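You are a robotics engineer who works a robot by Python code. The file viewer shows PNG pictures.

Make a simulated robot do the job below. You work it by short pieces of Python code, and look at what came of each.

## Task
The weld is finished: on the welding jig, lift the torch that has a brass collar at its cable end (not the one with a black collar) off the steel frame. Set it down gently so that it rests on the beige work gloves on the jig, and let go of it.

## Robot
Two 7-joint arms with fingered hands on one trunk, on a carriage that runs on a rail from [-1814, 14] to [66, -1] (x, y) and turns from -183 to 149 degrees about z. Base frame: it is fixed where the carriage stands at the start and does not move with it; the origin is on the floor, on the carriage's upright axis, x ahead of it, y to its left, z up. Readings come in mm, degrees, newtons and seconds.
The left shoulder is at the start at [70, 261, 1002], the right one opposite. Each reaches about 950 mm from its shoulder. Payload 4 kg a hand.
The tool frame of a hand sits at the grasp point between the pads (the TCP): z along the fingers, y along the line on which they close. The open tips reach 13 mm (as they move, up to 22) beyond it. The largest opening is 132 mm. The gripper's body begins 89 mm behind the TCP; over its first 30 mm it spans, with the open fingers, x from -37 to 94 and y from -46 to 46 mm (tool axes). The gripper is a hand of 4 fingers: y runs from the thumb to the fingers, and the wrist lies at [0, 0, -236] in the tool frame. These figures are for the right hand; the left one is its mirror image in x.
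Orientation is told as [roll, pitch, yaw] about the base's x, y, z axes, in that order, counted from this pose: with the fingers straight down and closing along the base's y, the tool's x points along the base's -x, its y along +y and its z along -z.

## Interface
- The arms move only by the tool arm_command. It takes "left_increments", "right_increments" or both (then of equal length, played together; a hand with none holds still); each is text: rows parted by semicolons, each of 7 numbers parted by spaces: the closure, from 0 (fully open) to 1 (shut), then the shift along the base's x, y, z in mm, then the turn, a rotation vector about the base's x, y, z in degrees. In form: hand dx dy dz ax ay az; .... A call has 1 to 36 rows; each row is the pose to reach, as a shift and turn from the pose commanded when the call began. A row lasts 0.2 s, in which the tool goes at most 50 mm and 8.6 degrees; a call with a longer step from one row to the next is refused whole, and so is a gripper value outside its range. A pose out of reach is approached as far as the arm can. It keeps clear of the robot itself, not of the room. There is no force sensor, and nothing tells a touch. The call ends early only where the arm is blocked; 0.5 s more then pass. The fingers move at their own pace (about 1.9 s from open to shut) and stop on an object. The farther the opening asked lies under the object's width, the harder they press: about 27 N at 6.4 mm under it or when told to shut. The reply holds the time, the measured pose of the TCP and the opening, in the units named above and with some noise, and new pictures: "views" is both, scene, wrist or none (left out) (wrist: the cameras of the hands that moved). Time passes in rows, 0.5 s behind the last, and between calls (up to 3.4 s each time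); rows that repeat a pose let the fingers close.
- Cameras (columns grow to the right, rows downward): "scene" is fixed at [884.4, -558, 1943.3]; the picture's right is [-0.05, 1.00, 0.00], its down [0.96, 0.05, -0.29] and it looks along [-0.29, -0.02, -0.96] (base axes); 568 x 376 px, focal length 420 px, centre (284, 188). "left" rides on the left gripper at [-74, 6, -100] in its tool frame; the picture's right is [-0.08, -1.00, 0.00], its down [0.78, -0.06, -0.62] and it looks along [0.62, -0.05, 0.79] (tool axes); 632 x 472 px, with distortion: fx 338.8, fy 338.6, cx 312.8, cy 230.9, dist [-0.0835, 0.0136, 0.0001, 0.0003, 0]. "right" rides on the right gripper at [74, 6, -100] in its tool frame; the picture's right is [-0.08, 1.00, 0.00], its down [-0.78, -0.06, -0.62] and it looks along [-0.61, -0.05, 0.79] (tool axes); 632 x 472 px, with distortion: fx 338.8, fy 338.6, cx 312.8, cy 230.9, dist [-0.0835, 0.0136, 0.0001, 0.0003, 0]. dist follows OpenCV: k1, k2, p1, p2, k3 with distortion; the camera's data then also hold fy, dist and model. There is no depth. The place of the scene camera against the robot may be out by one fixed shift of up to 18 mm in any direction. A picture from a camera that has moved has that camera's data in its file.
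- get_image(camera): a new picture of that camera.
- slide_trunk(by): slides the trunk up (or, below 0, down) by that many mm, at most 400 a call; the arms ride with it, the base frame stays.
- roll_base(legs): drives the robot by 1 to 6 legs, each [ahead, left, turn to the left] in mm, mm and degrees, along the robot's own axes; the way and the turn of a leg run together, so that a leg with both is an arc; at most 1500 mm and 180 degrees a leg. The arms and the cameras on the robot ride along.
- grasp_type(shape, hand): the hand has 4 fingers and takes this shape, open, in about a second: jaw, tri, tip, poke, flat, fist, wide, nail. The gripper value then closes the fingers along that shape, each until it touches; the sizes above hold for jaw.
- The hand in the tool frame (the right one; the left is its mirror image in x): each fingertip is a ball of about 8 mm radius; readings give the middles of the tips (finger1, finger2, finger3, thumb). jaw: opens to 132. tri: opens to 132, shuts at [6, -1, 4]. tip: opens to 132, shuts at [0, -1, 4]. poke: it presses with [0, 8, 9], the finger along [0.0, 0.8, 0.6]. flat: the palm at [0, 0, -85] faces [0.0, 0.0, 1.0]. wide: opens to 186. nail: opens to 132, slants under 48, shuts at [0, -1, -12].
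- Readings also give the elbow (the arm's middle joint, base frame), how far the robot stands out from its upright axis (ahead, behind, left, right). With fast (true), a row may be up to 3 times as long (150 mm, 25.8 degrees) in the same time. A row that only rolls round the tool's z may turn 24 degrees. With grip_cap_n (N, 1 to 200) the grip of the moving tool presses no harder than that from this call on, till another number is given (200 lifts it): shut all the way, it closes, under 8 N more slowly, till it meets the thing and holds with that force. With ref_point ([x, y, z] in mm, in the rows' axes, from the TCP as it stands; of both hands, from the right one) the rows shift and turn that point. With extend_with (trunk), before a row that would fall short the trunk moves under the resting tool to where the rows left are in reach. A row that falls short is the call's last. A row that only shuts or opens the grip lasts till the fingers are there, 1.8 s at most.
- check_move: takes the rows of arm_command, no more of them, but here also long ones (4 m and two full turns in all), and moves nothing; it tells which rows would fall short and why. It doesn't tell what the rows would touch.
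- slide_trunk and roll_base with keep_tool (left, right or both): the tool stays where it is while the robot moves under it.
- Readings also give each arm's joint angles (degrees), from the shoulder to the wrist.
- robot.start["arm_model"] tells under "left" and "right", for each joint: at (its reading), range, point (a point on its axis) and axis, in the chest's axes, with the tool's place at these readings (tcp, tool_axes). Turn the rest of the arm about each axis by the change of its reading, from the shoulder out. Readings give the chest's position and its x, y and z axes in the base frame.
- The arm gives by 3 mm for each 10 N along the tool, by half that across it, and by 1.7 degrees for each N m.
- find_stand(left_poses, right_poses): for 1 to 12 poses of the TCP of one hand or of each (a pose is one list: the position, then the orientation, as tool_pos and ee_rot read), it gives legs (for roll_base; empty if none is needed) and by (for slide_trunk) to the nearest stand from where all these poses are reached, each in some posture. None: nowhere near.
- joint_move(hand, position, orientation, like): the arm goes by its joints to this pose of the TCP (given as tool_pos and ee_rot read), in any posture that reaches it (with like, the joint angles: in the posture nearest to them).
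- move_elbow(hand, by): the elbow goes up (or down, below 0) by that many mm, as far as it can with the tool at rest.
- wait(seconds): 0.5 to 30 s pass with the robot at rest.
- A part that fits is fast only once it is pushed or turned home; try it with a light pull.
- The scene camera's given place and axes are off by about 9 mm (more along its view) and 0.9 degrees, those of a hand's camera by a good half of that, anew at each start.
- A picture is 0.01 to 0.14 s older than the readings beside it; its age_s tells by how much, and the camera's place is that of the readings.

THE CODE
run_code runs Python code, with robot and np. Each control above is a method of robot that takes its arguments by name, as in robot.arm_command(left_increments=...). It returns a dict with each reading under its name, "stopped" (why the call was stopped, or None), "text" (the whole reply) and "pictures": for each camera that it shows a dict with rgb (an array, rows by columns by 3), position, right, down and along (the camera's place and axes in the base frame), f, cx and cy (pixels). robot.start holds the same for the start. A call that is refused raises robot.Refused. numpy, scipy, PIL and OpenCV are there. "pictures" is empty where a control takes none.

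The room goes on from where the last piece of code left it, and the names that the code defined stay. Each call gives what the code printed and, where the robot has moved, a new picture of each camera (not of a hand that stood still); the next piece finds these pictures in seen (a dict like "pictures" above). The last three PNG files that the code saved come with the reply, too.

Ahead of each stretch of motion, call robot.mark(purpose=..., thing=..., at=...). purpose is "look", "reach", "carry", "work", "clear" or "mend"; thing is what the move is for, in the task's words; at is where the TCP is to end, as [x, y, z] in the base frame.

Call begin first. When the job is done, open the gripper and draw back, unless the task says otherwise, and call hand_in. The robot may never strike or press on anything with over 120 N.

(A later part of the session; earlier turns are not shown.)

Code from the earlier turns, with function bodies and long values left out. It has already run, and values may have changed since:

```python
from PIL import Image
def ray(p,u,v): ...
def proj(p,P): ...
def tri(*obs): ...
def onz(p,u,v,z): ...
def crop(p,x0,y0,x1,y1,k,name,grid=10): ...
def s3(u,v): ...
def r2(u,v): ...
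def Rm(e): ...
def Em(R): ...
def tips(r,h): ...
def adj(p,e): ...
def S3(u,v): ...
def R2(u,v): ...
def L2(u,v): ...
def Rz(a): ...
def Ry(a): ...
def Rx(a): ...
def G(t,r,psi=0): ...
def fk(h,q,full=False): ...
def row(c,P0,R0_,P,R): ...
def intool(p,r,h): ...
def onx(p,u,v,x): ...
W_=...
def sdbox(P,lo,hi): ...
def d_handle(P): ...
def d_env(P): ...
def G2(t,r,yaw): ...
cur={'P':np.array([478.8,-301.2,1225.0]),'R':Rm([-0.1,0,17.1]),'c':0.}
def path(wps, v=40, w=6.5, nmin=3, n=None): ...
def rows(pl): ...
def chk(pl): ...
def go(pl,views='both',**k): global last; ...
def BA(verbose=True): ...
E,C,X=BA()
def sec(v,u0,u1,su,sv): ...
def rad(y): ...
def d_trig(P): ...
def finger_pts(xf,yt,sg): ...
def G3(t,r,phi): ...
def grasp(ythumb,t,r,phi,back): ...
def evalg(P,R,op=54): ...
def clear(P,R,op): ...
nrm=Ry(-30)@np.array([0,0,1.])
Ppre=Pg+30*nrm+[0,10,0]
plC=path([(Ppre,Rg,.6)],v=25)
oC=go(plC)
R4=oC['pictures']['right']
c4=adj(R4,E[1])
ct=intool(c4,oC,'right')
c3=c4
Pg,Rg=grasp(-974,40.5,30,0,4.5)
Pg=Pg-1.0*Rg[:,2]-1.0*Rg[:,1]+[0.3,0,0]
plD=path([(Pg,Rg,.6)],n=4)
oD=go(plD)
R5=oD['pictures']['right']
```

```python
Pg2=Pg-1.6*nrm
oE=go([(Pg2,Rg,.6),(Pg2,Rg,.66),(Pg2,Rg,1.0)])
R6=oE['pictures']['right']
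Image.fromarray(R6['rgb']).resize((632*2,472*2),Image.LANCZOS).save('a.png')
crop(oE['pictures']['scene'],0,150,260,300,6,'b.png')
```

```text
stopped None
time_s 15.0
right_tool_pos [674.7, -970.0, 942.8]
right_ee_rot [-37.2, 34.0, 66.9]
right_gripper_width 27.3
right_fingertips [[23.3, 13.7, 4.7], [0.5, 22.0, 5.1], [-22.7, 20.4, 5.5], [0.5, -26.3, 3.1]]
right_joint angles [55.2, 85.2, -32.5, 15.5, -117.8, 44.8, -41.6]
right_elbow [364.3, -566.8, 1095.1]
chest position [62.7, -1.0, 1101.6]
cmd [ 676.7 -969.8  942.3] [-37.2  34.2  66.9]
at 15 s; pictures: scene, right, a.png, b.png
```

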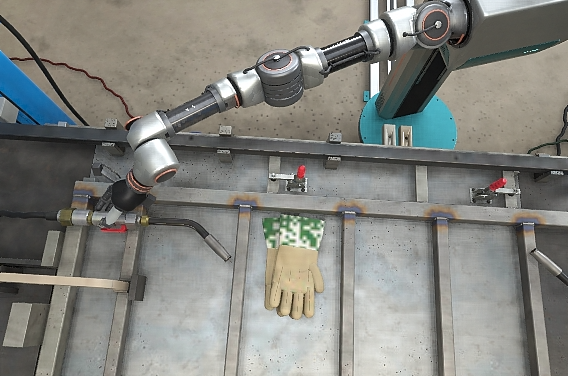

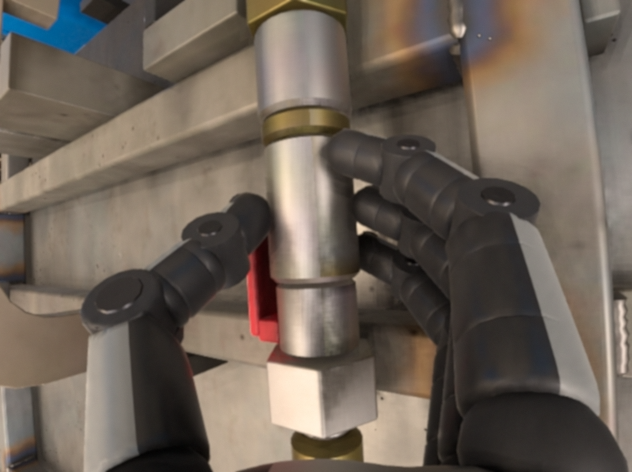

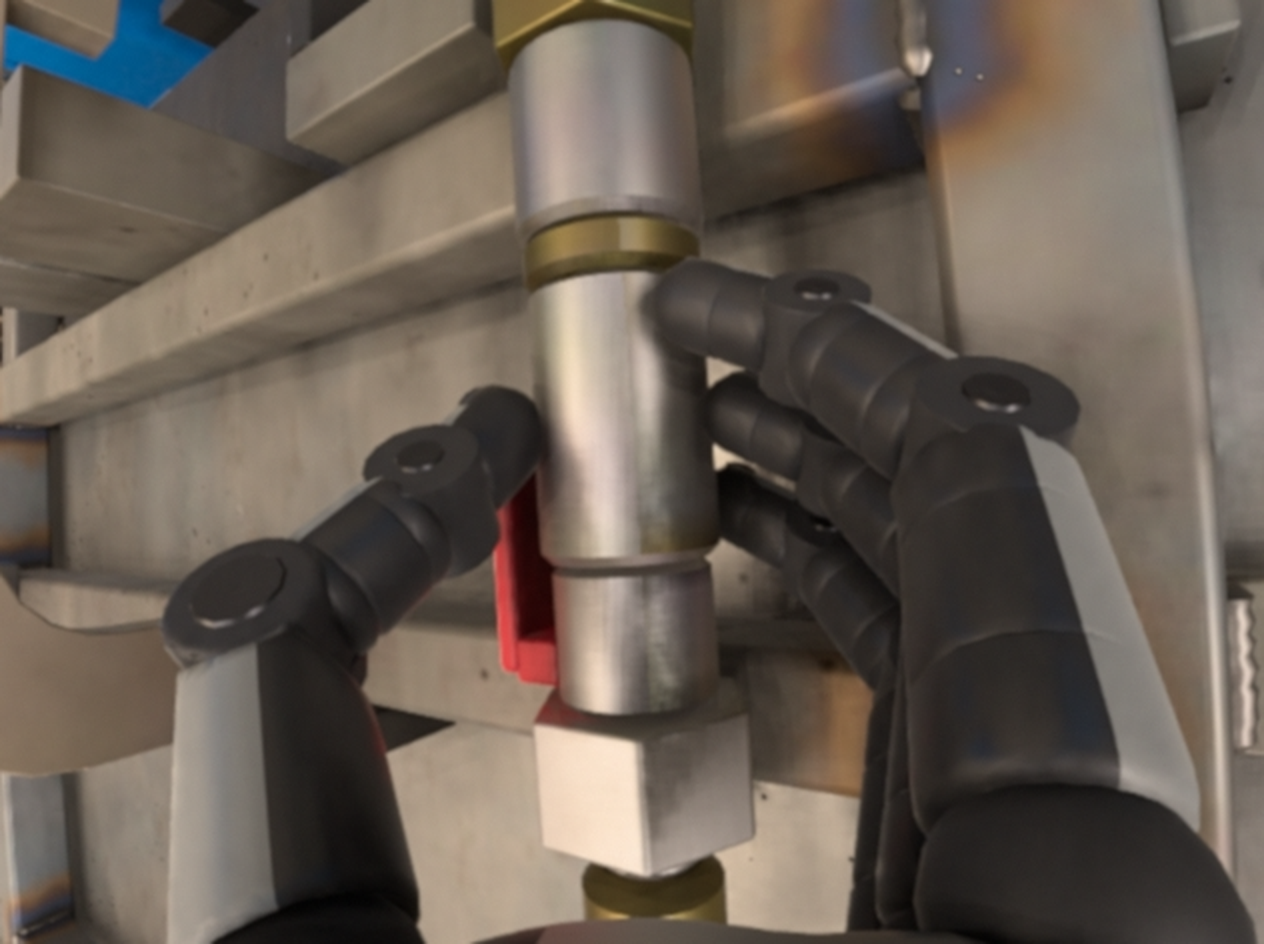

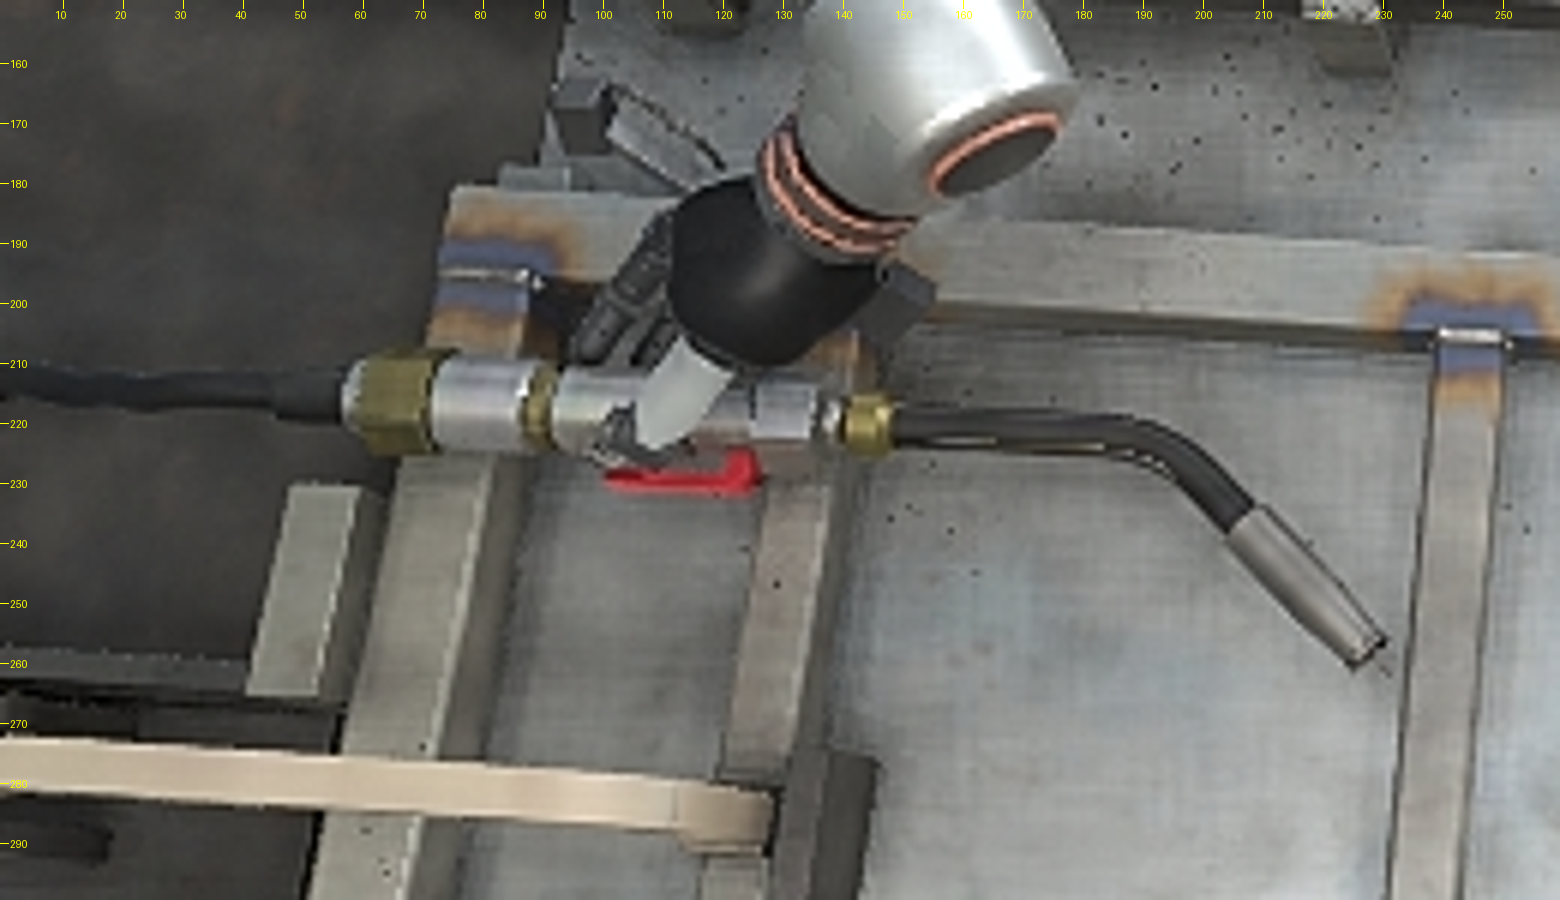

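```python
robot.mark(purpose="carry",thing="torch with the brass collar",at=[800,-508,922])
P1=Pg2+[-1,6,26]
oF=go(path([(P1,Rg,1.0)],n=5))
R7=oF['pictures']['right']
Image.fromarray(R7['rgb']).resize((632*2,472*2),Image.LANCZOS).save('a.png')
crop(oF['pictures']['scene'],0,150,260,300,6,'b.png')
```

```text
stopped None
time_s 16.7
right_tool_pos [675.3, -965.4, 968.4]
right_ee_rot [-37.1, 34.0, 67.1]
right_gripper_width 11.5
right_fingertips [[23.2, 1.6, 1.7], [-0.6, 8.8, 2.8], [-23.1, 8.7, 3.5], [-0.1, -8.4, -0.4]]
right_joint angles [56.4, 87.4, -32.6, 20.2, -120.2, 48.4, -38.8]
right_elbow [358.0, -570.9, 1106.9]
chest position [62.7, -1.1, 1101.6]
cmd [ 675.7 -963.8  968.3] [-37.2  34.2  66.9]
at 17 s; pictures: scene, right, a.png, b.png
```

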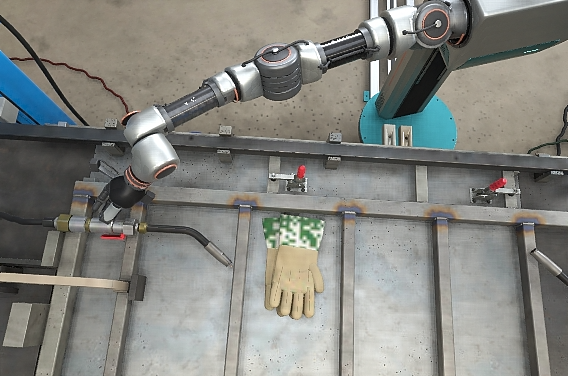

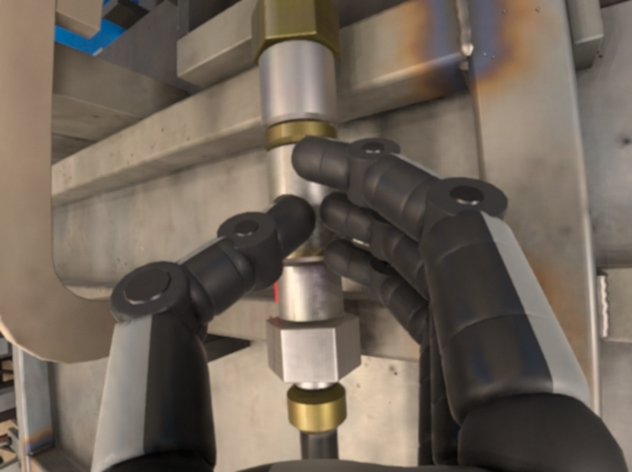

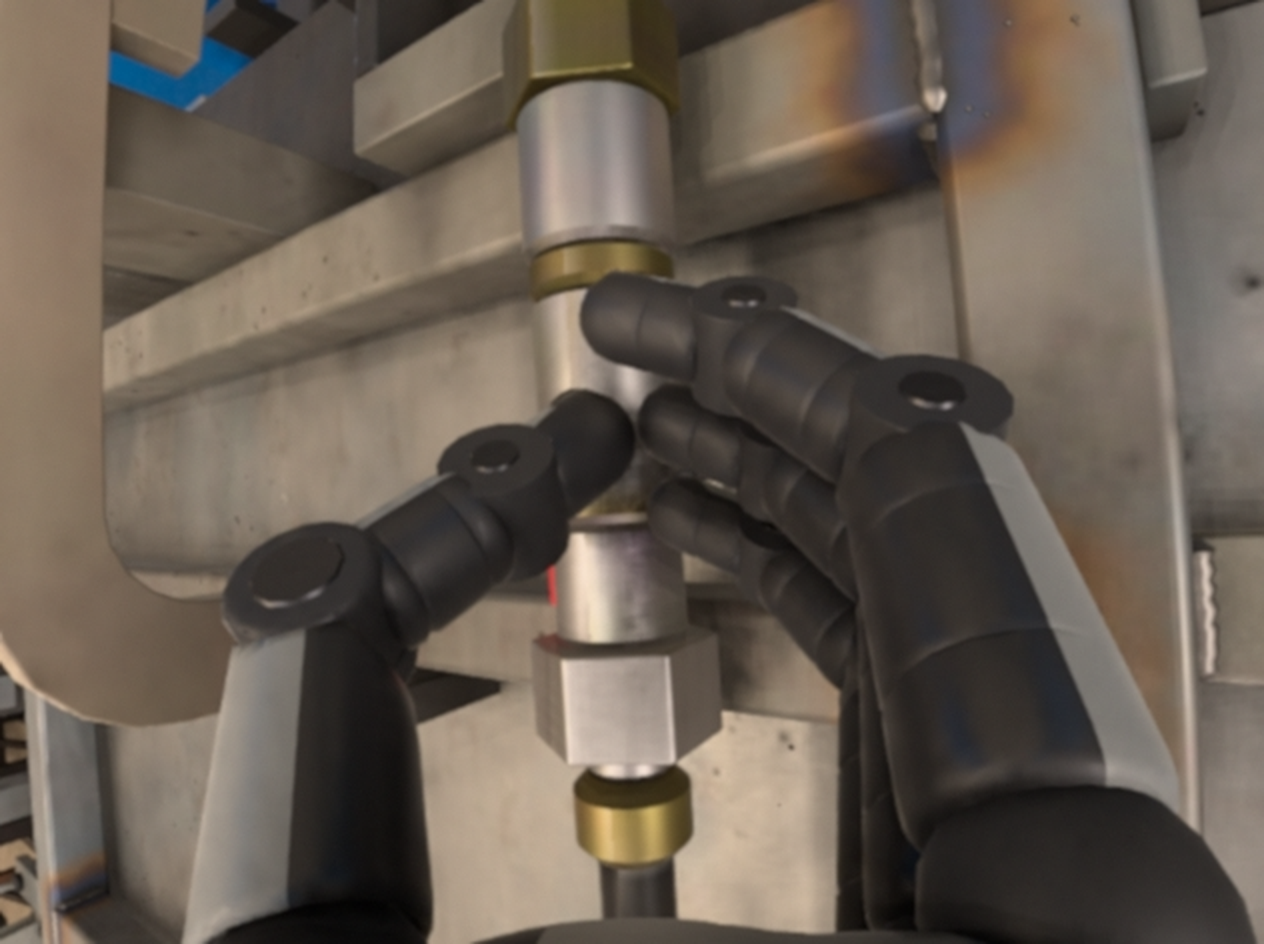

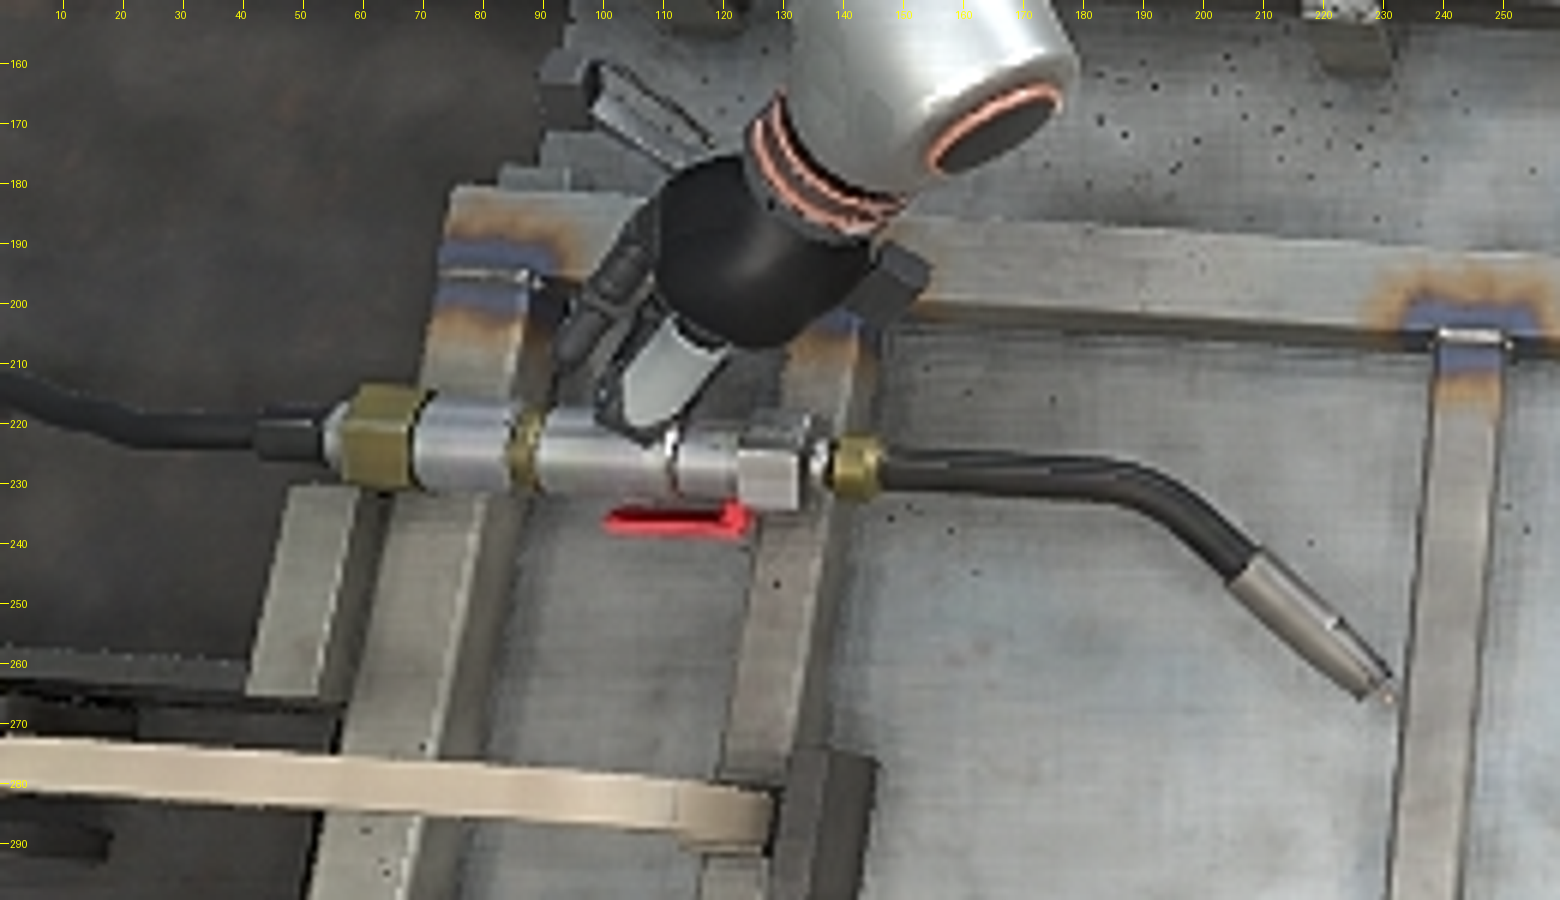

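```python
c7=adj(R7,E[1]);cS=C['S0']
S7=np.mean([robot.get_image(camera='scene')['pictures']['scene']['rgb'].astype(float) for i in range(4)],0).astype(np.uint8)
crop(S7,30,195,160,255,12,'b.png')
crop(R7,240,280,400,472,7,'a.png')
crop(S7,150,205,260,285,12,'c.png')
c3=c7
for n,v,u0,u1 in [('rear',80,259.5,336),('mid',165,268,330),('front',295,277.5,342.5),('block',345,267,360),('nut',405,287.5,346),('neck',445,300.5,338)]:
    print(n,sec(v,u0,u1,0,0))
```

```text
rear [(array([  699.3, -1041.7,   934.5]), np.float64(19.5)), (array([  697.6, -1040.2,   937. ]), np.float64(19.2))]
mid [(array([ 701.9, -997.5,  934.5]), np.float64(15.6)), (array([ 700.1, -996.8,  937. ]), np.float64(15.3))]
front [(array([ 700.3, -932.1,  934.5]), np.float64(16.0)), (array([ 698.7, -932.5,  937. ]), np.float64(15.8))]
block [(array([ 700.3, -907.1,  934.5]), np.float64(22.9)), (array([ 698.6, -908. ,  937. ]), np.float64(22.5))]
nut [(array([ 700.7, -876.7,  934.5]), np.float64(14.6)), (array([ 699. , -878.2,  937. ]), np.float64(14.3))]
neck [(array([ 700.8, -856. ,  934.5]), np.float64(9.4)), (array([ 699.1, -857.8,  937. ]), np.float64(9.2))]
at 19 s; pictures: b.png, a.png, c.png
```

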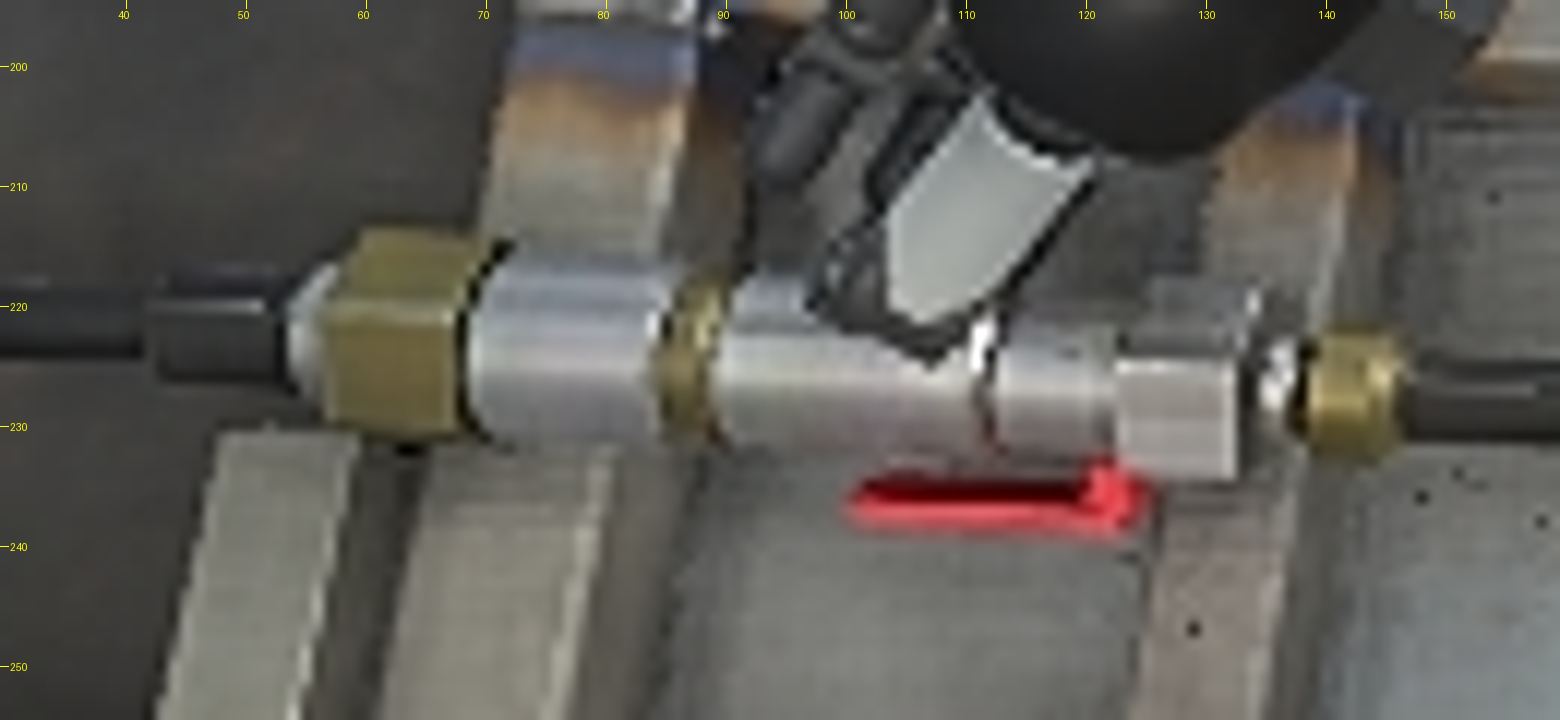

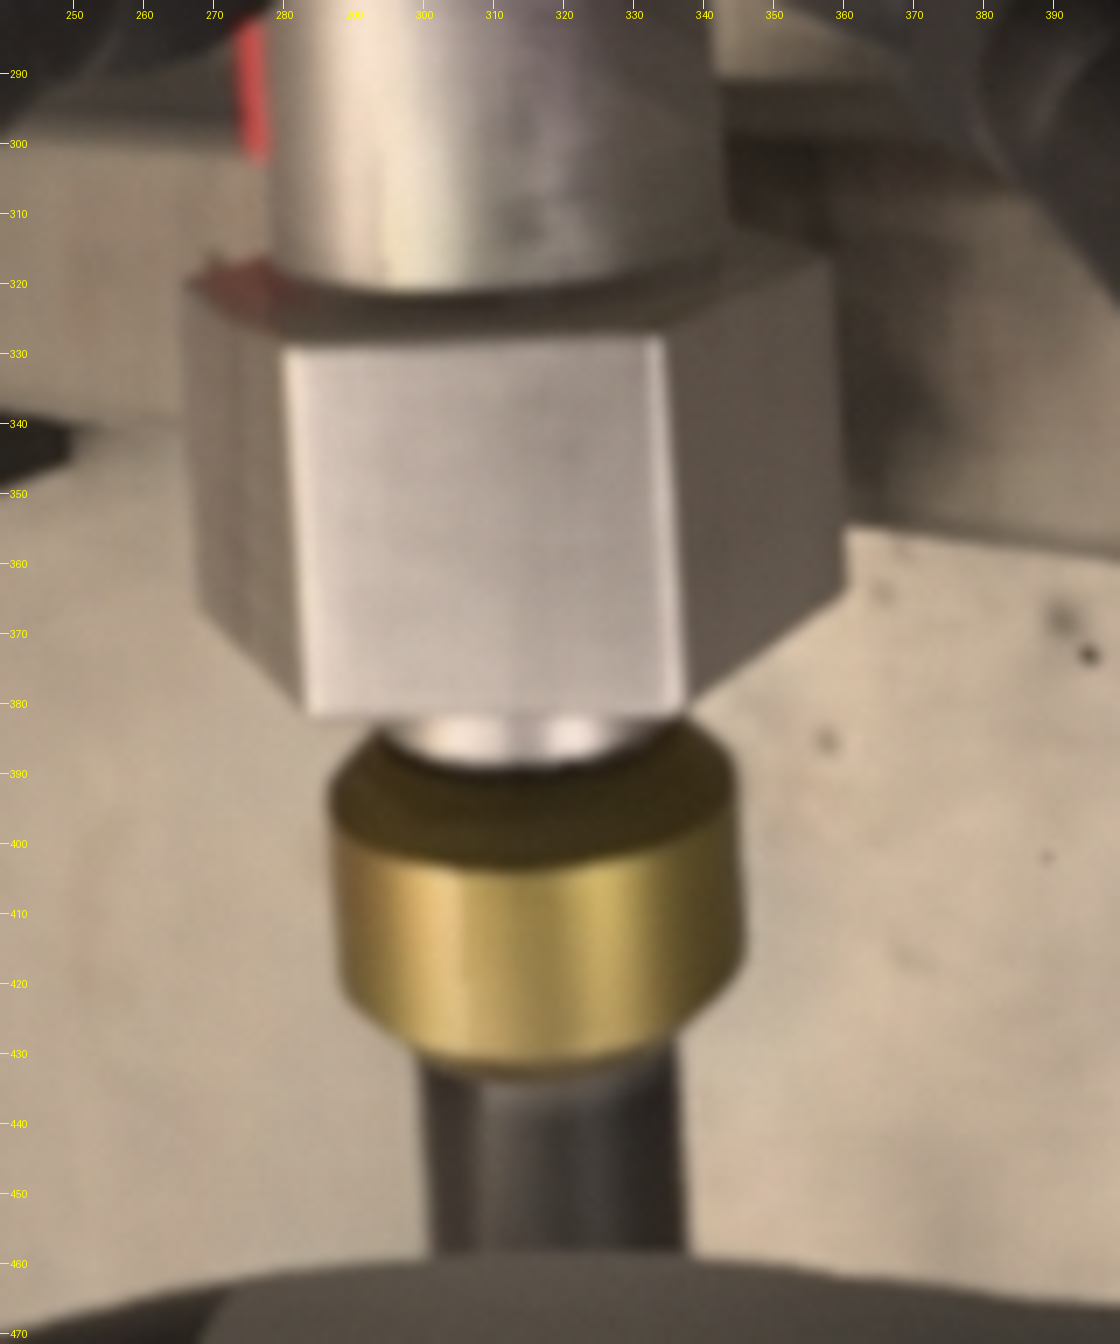

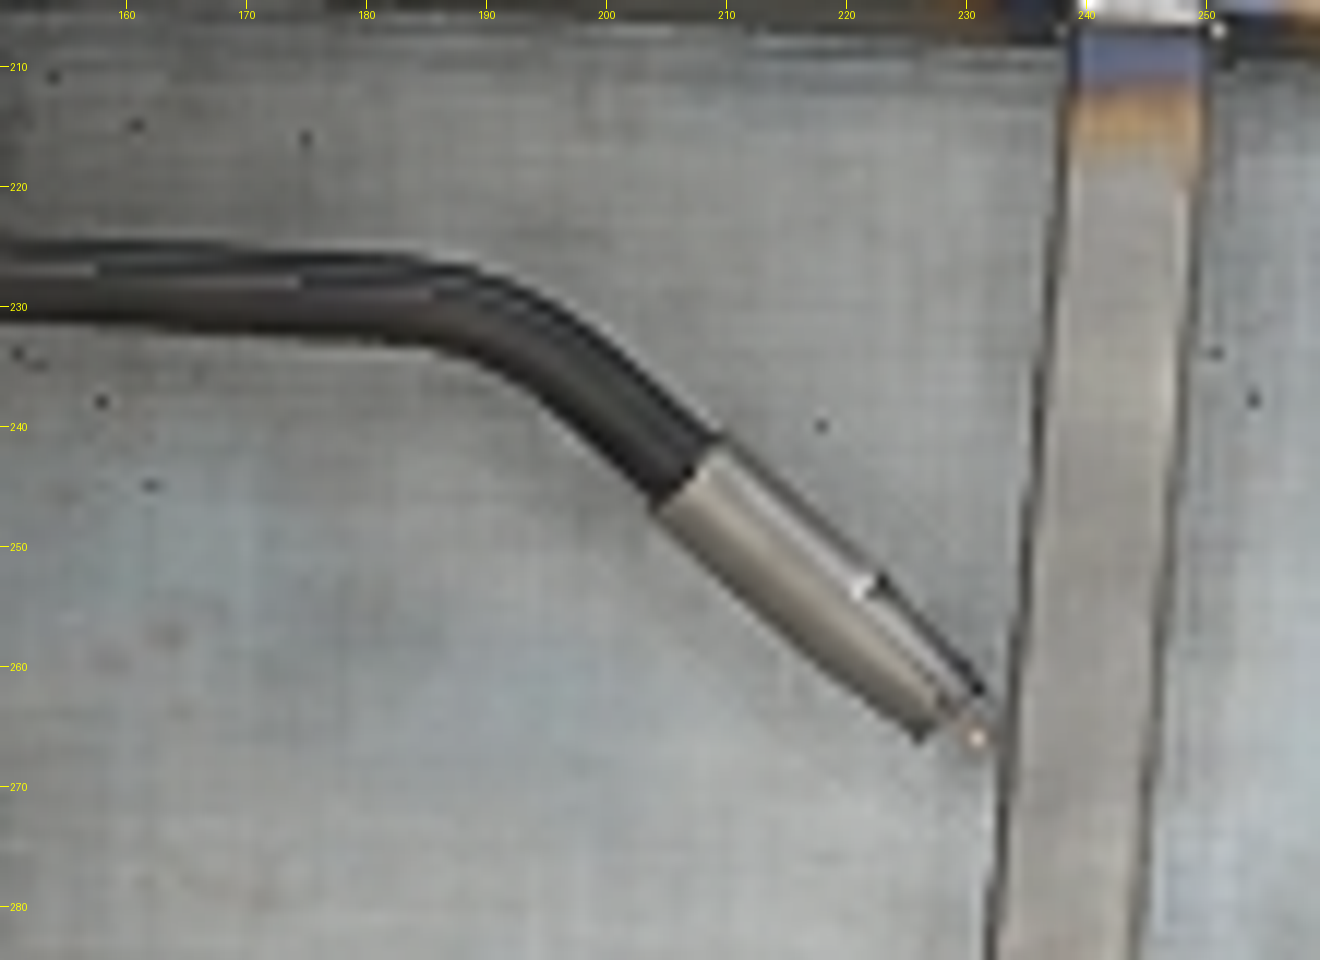

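```python
print('top corner front',tri((c7,283.5,381),(cS,132.7,224.3)))
print('top corner rear',tri((c7,280.5,329.5),(cS,122.6,224.2)))
print('-x corner front',tri((c7,336.5,380.5),(cS,134.2,218.5)))
print('+x corner front',tri((c7,268,366),(cS,132.5,234.3)))
print('nut',tri((c7,316.5,406),(cS,142.2,227.7)))
for z in (937,):
  for n,u,v in [('collar',63,222),('ring',87,224),('groove',111,225.5),('block',128,226.5),('nut',142.2,227.7),('neck',180,229)]:
    print(n,onz(cS,u,v,z))
for z in (880,890,900): print('tip',onz(cS,229,264.5,z))
for z in (915,920,925): print('trig',onz(cS,100.5,237,z),onz(cS,124,237,z))
```

```text
top corner front (array([ 698.9, -897.9,  960.1]), [1.3, 1.3])
top corner rear (array([ 699.3, -921. ,  960.1]), [0.4, 0.4])
-x corner front (array([ 680.8, -898.7,  948.7]), [1.0, 1.0])
+x corner front (array([ 719.8, -898.1,  947.2]), [0.0, 0.0])
nut (array([ 699.8, -879.3,  938. ]), [1.7, 1.7])
collar [  697.  -1073.7   937. ]
ring [  698.9 -1015.1   937. ]
groove [ 699.4 -956.8  937. ]
block [ 699.7 -915.4  937. ]
nut [ 700.8 -880.8  937. ]
neck [ 699.1 -789.1  937. ]
tip [ 772.1 -669.4  880. ]
tip [ 773.2 -668.3  890. ]
tip [ 774.3 -667.1  900. ]
trig [ 725.3 -986.4  915. ] [ 722.3 -929.1  915. ]
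trig [ 726.1 -984.3  920. ] [ 723.1 -927.3  920. ]
trig [ 726.9 -982.2  925. ] [ 723.9 -925.4  925. ]
at 19 s; pictures: none, as the robot has not moved
```

```python
W_.update({'ax':699.5,'az':937.,'b1':(-925,-896.5)})
def rad(y): return np.select([y<-1055,y<-1017,y<-951,y<-921,y<-898],[21,19.2,17.4,15.7,20.5],12)
RT=Ry(32)
def d_trig(P):
    Q=(P-[W_['ax'],0,W_['az']])@RT
    return np.minimum(sdbox(Q,[25.5,-981.5,-6.8],[31.3,-925,6.8]),sdbox(Q,[10,-936,-6.8],[31,-924,6.8]))
def finger_pts(xf,yt,sg):
    if sg>0: j1=np.interp(yt,[8,22,34,47,74],[40,46,52,55.5,56]);j2=np.interp(yt,[8,22,34,47,74],[25,35,46,54,67]);zt=5.2
    else: j1=np.interp(yt,[8,26,34,49,74],[43,50,54.5,57,56]);j2=np.interp(yt,[8,26,34,49,74],[25,33,39.5,51,68]);zt=3.3
    K=np.array([[xf,sg*yt,zt],[xf,sg*j2,-17.5],[xf,sg*j1,-48],[xf,sg*41,-85]]);rr=[8.2,10,11.5,12.5]
    f=np.linspace(0,3,31)
    return np.stack([np.interp(f,range(4),K[:,i]) for i in range(3)],1),np.interp(f,range(4),rr)
FP={(xf,sg):[ (yt,)+finger_pts(xf,yt,sg) for yt in np.arange(34,7,-.5)] for xf,sg in [(23,1),(0,1),(-23,1),(0,-1)]}
FP={k:(np.array([a[0] for a in v]),np.array([a[1] for a in v]),v[0][2]) for k,v in FP.items()}
def grasp(ym,t,r,phi,dep):
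    R=G3(t,r,phi);y=np.array([0,1.,0]);n=np.cross(y,R[:,1]);n/=np.linalg.norm(n)
    if n[2]<0:n=-n
    return np.array([W_['ax'],ym,W_['az']])-dep*n-4.3*R[:,2],R
def evalg(P,R):
    env=[];tr=[];con=[];cts=[]
    for k,(yts,p,r) in FP.items():
        Q=p@R.T+P;dh=d_handle(Q)-r;hit=np.where(dh.min(1)<0)[0]
        j=hit[0] if len(hit) else len(yts)-1
        env.append(round(float((d_env(Q[:j+1])-r).min()),1));tr.append((d_trig(Q[:j+1])-r).min())
        i=dh[j].argmin();q=Q[j,i];nn=np.array([W_['ax']-q[0],0,W_['az']-q[2]]);nn/=np.linalg.norm(nn)
        cts.append((q+nn*r[i],nn,-k[1]*R[:,1],len(hit)>0 and j>0))
        con.append((round(q[1]),round(np.degrees(np.arctan2(q[2]-W_['az'],abs(q[0]-W_['ax'])))),round((Q[j,:,2]-r).min()-W_['az']),float(yts[j])))
    Wr=P-236*R[:,2]
    return dict(reach=round(np.hypot(Wr[0]-63.3,Wr[1]+.6)-270.2,1),env=env,trig=round(float(min(tr)),1),con=con),cts
from scipy.optimize import linprog
def comrange(cts,mu=0.6,Wt=8.):
    # range of the place of the weight (along y) that the grip bears
    cols=[];idx=[]
    for i,(p,n,c,ok) in enumerate(cts):
        if not ok: continue
        a=np.array([0,1.,0]);b=np.cross(n,a)
        for th in np.arange(0,6.28,.785):
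            f=n+mu*(np.cos(th)*a+np.sin(th)*b)
            cols.append(np.r_[f,np.cross(p-[W_['ax'],-950,W_['az']],f)]);idx.append((i,f@c))
    A=np.array(cols).T;A=np.c_[A,[0,0,0,-Wt,0,0]];b=np.array([0,0,Wt,0,-Wt*7,0])
    U=[];ub=[]
    for i in range(4):
        rr=np.r_[[v if k==i else 0 for k,v in idx],0]
        if not cts[i][3]: continue
        U+=[rr,-rr];ub+=([11,-7] if i<3 else [33,-15])
    out=[]
    for sg in (1,-1):
        o=linprog(np.r_[np.zeros(A.shape[1]-1),sg],A_ub=U,b_ub=ub,A_eq=A,b_eq=b,bounds=[(0,None)]*(A.shape[1]-1)+[(None,None)])
        out.append(round(o.x[-1]-950) if o.status==0 else None)
    return out
res=[]
for ym in (-945,-955,-965,-975,-985,-995):
  for r in (10,15,20,25,30,35,40,45):
    for phi in (0,-10,-20,-30):
      for dep in (4,8):
        for t in range(25,62):
            P,R=grasp(ym,t,r,phi,dep);Wr=P-236*R[:,2]
            if np.hypot(Wr[0]-63.3,Wr[1]+.6)-270.2<=702: break
        else: continue
        e,cts=evalg(P,R)
        res.append(((ym,t,r,phi,dep),e,cts))
ok=[x for x in res if min(x[1]['env'])>-1 and x[1]['trig']>0]
print(len(res),len(ok))
for a,e,cts in ok: print(a,e,comrange(cts,.6),comrange(cts,1.))
```

```text
': 4.3, 'con': [(-1000, -12, -13, 30.0), (-982, -47, -27, 25.0), (-958, -74, -35, 7.5), (-963, 21, -3, 26.0)]} [-962, -946] [-988, -886]
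(-975, 40, 40, -30, 4) {'reach': np.float64(700.3), 'env': [32.9, 20.1, 5.7, 37.0], 'trig': 5.1, 'con': [(-1003, 7, -5, 31.5), (-986, -30, -21, 27.5), (-963, -68, -33, 9.5), (-957, 26, -3, 28.0)]} [None, None] [-968, -918]
(-975, 40, 40, -30, 8) {'reach': np.float64(701.0), 'env': [30.8, 17.8, 3.4, 34.0], 'trig': 1.6, 'con': [(-1004, -3, -9, 33.5), (-986, -40, -24, 26.0), (-962, -70, -36, 7.5), (-954, 23, -6, 28.5)]} [None, None] [None, None]
(-975, 36, 45, -20, 4) {'reach': np.float64(701.9), 'env': [22.2, 11.2, 2.1, 44.6], 'trig': 10.7, 'con': [(-1001, -11, -13, 30.0), (-983, -44, -26, 26.0), (-961, -74, -33, 13.0), (-966, 29, 3, 26.5)]} [-968, -944] [-993, -885]
(-975, 37, 45, -20, 8) {'reach': np.float64(701.1), 'env': [20.4, 9.3, 1.7, 41.9], 'trig': 6.9, 'con': [(-1001, -20, -17, 31.0), (-982, -53, -28, 25.0), (-958, -76, -35, 8.5), (-963, 27, -1, 26.0)]} [-964, -951] [-993, -899]
(-975, 36, 45, -30, 4) {'reach': np.float64(701.7), 'env': [29.5, 15.6, 1.6, 39.4], 'trig': 8.1, 'con': [(-1005, -3, -9, 33.5), (-987, -37, -23, 27.5), (-963, -70, -33, 10.5), (-958, 30, 0, 28.5)]} [None, None] [-974, -929]
(-975, 37, 45, -30, 8) {'reach': np.float64(700.6), 'env': [27.5, 13.4, 0.2, 36.4], 'trig': 4.4, 'con': [(-1005, -11, -13, 34.0), (-986, -46, -26, 26.5), (-961, -74, -36, 7.5), (-954, 31, -3, 28.5)]} [None, None] [None, None]
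(-985, 55, 30, -10, 4) {'reach': np.float64(701.3), 'env': [29.1, 18.4, -0.5, 46.2], 'trig': 5.8, 'con': [(-1001, 13, -3, 22.5), (-988, -32, -22, 25.0), (-969, -71, -34, 10.5), (-982, 14, -2, 25.5)]} [-981, -859] [-997, -755]
(-985, 54, 30, -20, 4) {'reach': np.float64(701.9), 'env': [34.7, 22.7, 8.4, 40.2], 'trig': 2.2, 'con': [(-1003, 21, 1, 24.0), (-991, -24, -18, 25.5), (-972, -67, -34, 9.0), (-979, 6, -6, 26.0)]} [-979, -878] [-995, -746]
(-985, 49, 35, -10, 4) {'reach': np.float64(701.8), 'env': [24.9, 15.4, 0.9, 50.2], 'trig': 8.2, 'con': [(-1003, 3, -7, 24.0), (-989, -38, -24, 25.0), (-969, -75, -34, 12.5), (-981, 20, 0, 25.5)]} [-982, -891] [-999, -811]
(-985, 49, 35, -20, 4) {'reach': np.float64(701.5), 'env': [30.1, 19.2, 7.2, 44.3], 'trig': 4.8, 'con': [(-1006, 12, -3, 25.5), (-992, -30, -21, 26.0), (-971, -69, -34, 10.0), (-977, 15, -3, 26.0)]} [-977, -917] [-996, -821]
(-985, 50, 35, -20, 8) {'reach': np.float64(701.0), 'env': [28.4, 16.8, 4.4, 40.8], 'trig': 0.8, 'con': [(-1006, 3, -7, 27.5), (-991, -39, -24, 24.5), (-969, -73, -37, 7.5), (-973, 12, -7, 25.5)]} [None, None] [-982, -959]
(-985, 49, 35, -30, 4) {'reach': np.float64(701.2), 'env': [32.3, 23.9, 8.6, 37.8], 'trig': 1.3, 'con': [(-1008, 22, 1, 27.5), (-994, -22, -18, 26.5), (-974, -68, -33, 8.0), (-968, 15, -6, 27.5)]} [None, None] [-980, -872]
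(-985, 45, 40, -10, 4) {'reach': np.float64(701.1), 'env': [20.4, 11.5, 0.5, 52.9], 'trig': 10.6, 'con': [(-1005, -5, -10, 24.5), (-989, -43, -26, 25.0), (-968, -76, -34, 13.5), (-981, 25, 3, 25.5)]} [-982, -906] [-1001, -837]
(-985, 45, 40, -20, 4) {'reach': np.float64(700.8), 'env': [26.3, 15.1, 4.9, 47.2], 'trig': 7.4, 'con': [(-1007, 3, -7, 27.0), (-992, -36, -23, 26.0), (-971, -71, -34, 11.0), (-976, 21, 0, 26.0)]} [-978, -932] [-998, -858]
(-985, 45, 40, -20, 8) {'reach': np.float64(701.8), 'env': [24.3, 13.1, 4.9, 44.5], 'trig': 3.5, 'con': [(-1008, -7, -11, 29.0), (-992, -45, -26, 25.0), (-969, -76, -36, 7.5), (-973, 19, -4, 25.5)]} [None, None] [-983, -976]
(-985, 45, 40, -30, 4) {'reach': np.float64(700.6), 'env': [28.2, 19.8, 4.9, 41.3], 'trig': 4.3, 'con': [(-1010, 12, -3, 29.5), (-995, -28, -20, 27.0), (-974, -71, -33, 8.5), (-968, 22, -3, 28.0)]} [None, None] [-980, -907]
(-985, 45, 40, -30, 8) {'reach': np.float64(701.2), 'env': [25.5, 17.4, 2.8, 38.2], 'trig': 0.6, 'con': [(-1011, 2, -7, 31.5), (-995, -37, -24, 26.0), (-972, -72, -37, 7.5), (-962, 23, -7, 28.0)]} [None, None] [None, None]
(-985, 41, 45, -10, 4) {'reach': np.float64(701.4), 'env': [15.5, 7.6, 0.3, 55.4], 'trig': 11.6, 'con': [(-1006, -14, -14, 25.5), (-989, -49, -27, 25.0), (-968, -78, -34, 14.5), (-981, 31, 5, 25.5)]} [-984, -917] [-1005, -857]
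(-985, 41, 45, -20, 4) {'reach': np.float64(701.2), 'env': [22.3, 10.8, 3.0, 49.9], 'trig': 10.0, 'con': [(-1009, -6, -11, 28.5), (-992, -42, -25, 26.0), (-971, -78, -34, 12.0), (-976, 28, 2, 26.0)]} [-976, -949] [-1000, -888]
(-985, 42, 45, -20, 8) {'reach': np.float64(700.7), 'env': [20.3, 8.7, 3.6, 46.9], 'trig': 6.3, 'con': [(-1009, -15, -15, 29.5), (-992, -51, -28, 25.0), (-968, -79, -35, 7.5), (-973, 25, -1, 26.0)]} [None, None] [None, None]
(-985, 41, 45, -30, 4) {'reach': np.float64(701.0), 'env': [24.2, 15.4, 1.3, 44.1], 'trig': 7.1, 'con': [(-1012, 3, -7, 31.0), (-996, -35, -23, 27.0), (-973, -73, -33, 9.5), (-967, 30, -1, 28.0)]} [None, None] [-979, -938]
(-985, 41, 45, -30, 8) {'reach': np.float64(701.9), 'env': [21.8, 13.0, 0.4, 41.3], 'trig': 3.7, 'con': [(-1013, -7, -11, 33.0), (-995, -44, -26, 26.0), (-972, -76, -36, 7.5), (-962, 31, -4, 28.5)]} [None, None] [None, None]
(-995, 57, 35, -20, 4) {'reach': np.float64(701.9), 'env': [27.2, 17.9, 5.9, 45.9], 'trig': 6.2, 'con': [(-1012, 19, 0, 23.0), (-1001, -28, -20, 25.5), (-982, -75, -34, 8.0), (-989, 10, -4, 25.5)]} [-989, -904] [-1005, -800]
(-995, 58, 35, -20, 8) {'reach': np.float64(701.9), 'env': [25.0, 15.2, 1.5, 41.9], 'trig': 2.7, 'con': [(-1012, 9, -4, 25.5), (-1000, -37, -24, 24.5), (-981, -76, -38, 7.5), (-986, 6, -8, 25.0)]} [None, None] [-995, -967]
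(-995, 57, 35, -30, 4) {'reach': np.float64(701.5), 'env': [30.8, 23.2, 7.0, 38.1], 'trig': 1.6, 'con': [(-1013, 28, 4, 24.5), (-1003, -19, -17, 26.0), (-984, -66, -34, 7.5), (-979, 10, -8, 26.5)]} [None, None] [None, None]
(-995, 51, 40, -10, 4) {'reach': np.float64(702.0), 'env': [20.1, 10.8, 1.2, 47.8], 'trig': 10.1, 'con': [(-1013, 0, -8, 23.5), (-998, -43, -25, 25.0), (-978, -77, -34, 11.5), (-991, 25, 2, 25.5)]} [-991, -905] [-1009, -833]
(-995, 51, 40, -20, 4) {'reach': np.float64(701.7), 'env': [22.0, 14.3, 6.1, 48.3], 'trig': 8.4, 'con': [(-1015, 9, -4, 25.0), (-1001, -35, -22, 25.5), (-981, -75, -34, 9.5), (-989, 17, -1, 26.0)]} [-989, -928] [-1006, -846]
(-995, 52, 40, -20, 8) {'reach': np.float64(701.6), 'env': [19.9, 11.9, 3.5, 46.2], 'trig': 5.1, 'con': [(-1015, -1, -9, 27.0), (-1001, -44, -26, 24.5), (-980, -79, -37, 7.5), (-983, 16, -5, 25.5)]} [None, None] [-992, -972]
(-995, 51, 40, -30, 4) {'reach': np.float64(701.4), 'env': [25.3, 19.3, 4.2, 43.9], 'trig': 4.0, 'con': [(-1017, 16, -1, 29.0), (-1004, -26, -19, 26.5), (-983, -69, -34, 7.5), (-978, 19, -4, 27.5)]} [None, None] [-996, -891]
(-995, 52, 40, -30, 8) {'reach': np.float64(701.0), 'env': [22.6, 16.5, 3.0, 40.0], 'trig': 0.6, 'con': [(-1017, 7, -5, 30.5), (-1004, -35, -23, 25.5), (-983, -74, -38, 7.5), (-971, 20, -8, 27.5)]} [None, None] [None, None]
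(-995, 47, 45, -10, 4) {'reach': np.float64(701.1), 'env': [15.2, 7.5, 1.2, 49.3], 'trig': 9.6, 'con': [(-1014, -9, -12, 24.5), (-999, -48, -27, 25.0), (-979, -83, -35, 13.0), (-991, 30, 5, 25.5)]} [-992, -923] [-1012, -862]
(-995, 47, 45, -20, 4) {'reach': np.float64(700.9), 'env': [17.9, 10.0, 4.5, 50.0], 'trig': 10.6, 'con': [(-1017, -2, -9, 28.5), (-1002, -40, -25, 26.0), (-981, -77, -34, 10.5), (-987, 26, 1, 26.0)]} [-988, -948] [-1009, -883]
(-995, 47, 45, -20, 8) {'reach': np.float64(702.0), 'env': [15.6, 8.3, 4.5, 48.0], 'trig': 7.1, 'con': [(-1018, -12, -14, 30.5), (-1001, -50, -28, 24.5), (-979, -82, -36, 7.5), (-983, 23, -2, 25.5)]} [None, None] [-993, -984]
(-995, 46, 45, -30, 4) {'reach': np.float64(701.9), 'env': [20.4, 15.0, 1.4, 48.1], 'trig': 6.5, 'con': [(-1020, 6, -5, 31.0), (-1005, -33, -22, 27.0), (-984, -77, -34, 8.5), (-978, 27, -2, 27.5)]} [None, None] [-992, -931]
(-995, 47, 45, -30, 8) {'reach': np.float64(701.4), 'env': [18.0, 12.3, 1.3, 44.6], 'trig': 3.1, 'con': [(-1020, -2, -9, 32.5), (-1004, -42, -25, 25.5), (-983, -78, -37, 7.5), (-972, 26, -5, 28.0)]} [None, None] [None, None]
at 19 s; pictures: none, as the robot has not moved
```

```python
def sh(a,e,cts): print(a,'reach',float(e['reach']),'env',min(e['env']),'trig',e['trig'],e['con'],comrange(cts,.5),comrange(cts,.7))
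sv=dict(W_);W_.update({'ax':680.3,'az':935.})
e,cts=evalg(np.array(oE['right_tool_pos']),Rm(oE['right_ee_rot']));sh('failed',e,cts);print([comrange(cts,m) for m in (.8,1,1.2)])
W_.update(sv)
sc_=[]
for a,e,cts in ok:
    c=comrange(cts,.6)
    if c[0] is not None: sc_.append((min(-950-c[0],c[1]+930),a,e,cts))
sc_.sort(key=lambda x:-x[0])
for m,a,e,cts in sc_[:10]: sh(a,e,cts)
print('ignoring the bar:')
for a in [(-945,33,35,0,4),(-945,33,35,0,8),(-945,28,45,0,6),(-945,40,22,0,6),(-955,40,30,-10,6)]:
    sh(a,*evalg(*grasp(*a)))
print('ideal:')
for a in [(-945,5,0,0,4),(-945,15,10,0,4),(-945,20,15,0,6)]:
    sh(a,*evalg(*grasp(*a)))
```

```text
failed reach 698.8 env 2.1 trig 19.0 [(-991, 24, 2, 14.0), (-973, -17, -16, 24.0), (-956, -52, -28, 22.5), (-972, 46, 10, 25.5)] [-956, -951] [-972, -890]
[[-978, -874], [-988, -841], [-997, -807]]
(-985, 49, 35, -10, 4) reach 701.8 env 0.9 trig 8.2 [(-1003, 3, -7, 24.0), (-989, -38, -24, 25.0), (-969, -75, -34, 12.5), (-981, 20, 0, 25.5)] [-978, -911] [-986, -871]
(-985, 55, 30, -10, 4) reach 701.3 env -0.5 trig 5.8 [(-1001, 13, -3, 22.5), (-988, -32, -22, 25.0), (-969, -71, -34, 10.5), (-982, 14, -2, 25.5)] [-978, -884] [-985, -833]
(-985, 54, 30, -20, 4) reach 701.9 env 8.4 trig 2.2 [(-1003, 21, 1, 24.0), (-991, -24, -18, 25.5), (-972, -67, -34, 9.0), (-979, 6, -6, 26.0)] [-975, -908] [-983, -847]
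(-995, 57, 35, -20, 4) reach 701.9 env 5.9 trig 6.2 [(-1012, 19, 0, 23.0), (-1001, -28, -20, 25.5), (-982, -75, -34, 8.0), (-989, 10, -4, 25.5)] [-985, -929] [-993, -879]
(-995, 51, 40, -10, 4) reach 702.0 env 1.2 trig 10.1 [(-1013, 0, -8, 23.5), (-998, -43, -25, 25.0), (-978, -77, -34, 11.5), (-991, 25, 2, 25.5)] [-988, -923] [-995, -887]
(-985, 45, 40, -10, 4) reach 701.1 env 0.5 trig 10.6 [(-1005, -5, -10, 24.5), (-989, -43, -26, 25.0), (-968, -76, -34, 13.5), (-981, 25, 3, 25.5)] [-979, -922] [-987, -888]
(-975, 48, 30, -10, 4) reach 701.4 env -0.0 trig 6.2 [(-994, 7, -5, 24.0), (-979, -33, -22, 25.0), (-959, -69, -34, 12.5), (-971, 15, -2, 25.5)] [-968, -890] [-976, -843]
(-975, 59, 20, -10, 4) reach 701.4 env 0.1 trig 1.1 [(-989, 26, 3, 21.5), (-978, -22, -17, 25.0), (-960, -65, -34, 9.0), (-972, 4, -7, 25.5)] [-968, -854] [-974, -792]
(-975, 53, 25, -10, 4) reach 701.6 env 0.4 trig 3.7 [(-992, 16, -1, 23.0), (-978, -27, -20, 25.0), (-958, -64, -34, 11.0), (-972, 9, -4, 25.5)] [-968, -871] [-975, -815]
(-975, 48, 30, -20, 4) reach 701.1 env 7.9 trig 2.8 [(-996, 16, -1, 26.0), (-982, -25, -19, 26.0), (-961, -63, -33, 10.5), (-967, 10, -5, 26.0)] [-960, -919] [-972, -869]
ignoring the bar:
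(-945, 33, 35, 0, 4) reach 696.9 env -15.5 trig 7.8 [(-965, -17, -16, 24.0), (-945, -47, -25, 23.0), (-920, -50, -35, 22.0), (-944, 27, 3, 23.5)] [-959, -878] [-971, -855]
(-945, 33, 35, 0, 8) reach 698.1 env -17.6 trig 5.8 [(-965, -26, -19, 25.0), (-945, -57, -28, 22.0), (-920, -59, -37, 20.0), (-944, 17, -1, 22.5)] [-953, -886] [-966, -862]
(-945, 28, 45, 0, 6) reach 695.2 env -19.2 trig 8.6 [(-966, -36, -23, 25.0), (-945, -62, -29, 22.5), (-921, -64, -37, 22.5), (-945, 32, 4, 23.0)] [-962, -883] [-977, -859]
(-945, 40, 22, 0, 6) reach 703.6 env -13.4 trig 3.5 [(-963, -3, -10, 24.0), (-946, -39, -23, 22.5), (-921, -48, -35, 19.5), (-944, 9, -4, 23.0)] [-950, -874] [-960, -848]
(-955, 40, 30, -10, 6) reach 698.6 env -8.3 trig 4.6 [(-976, -4, -10, 26.5), (-959, -39, -24, 25.0), (-936, -66, -33, 10.5), (-951, 12, -3, 25.0)] [-950, -886] [-959, -850]
ideal:
(-945, 5, 0, 0, 4) reach 851.2 env 6.9 trig -3.5 [(-968, -7, -11, 25.0), (-945, -12, -13, 23.0), (-922, -17, -15, 22.5), (-945, -7, -11, 23.5)] [-971, -903] [-983, -888]
(-945, 15, 10, 0, 4) reach 794.8 env -2.8 trig 0.8 [(-967, -8, -12, 25.5), (-945, -22, -17, 23.0), (-921, -14, -23, 24.0), (-945, 3, -7, 23.5)] [-973, -907] [-986, -893]
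(-945, 20, 15, 0, 6) reach 768.6 env -9.2 trig 0.8 [(-967, -13, -14, 25.5), (-945, -32, -21, 22.5), (-921, -27, -28, 23.5), (-945, 3, -7, 23.0)] [-968, -901] [-980, -884]
at 19 s; pictures: none, as the robot has not moved
```

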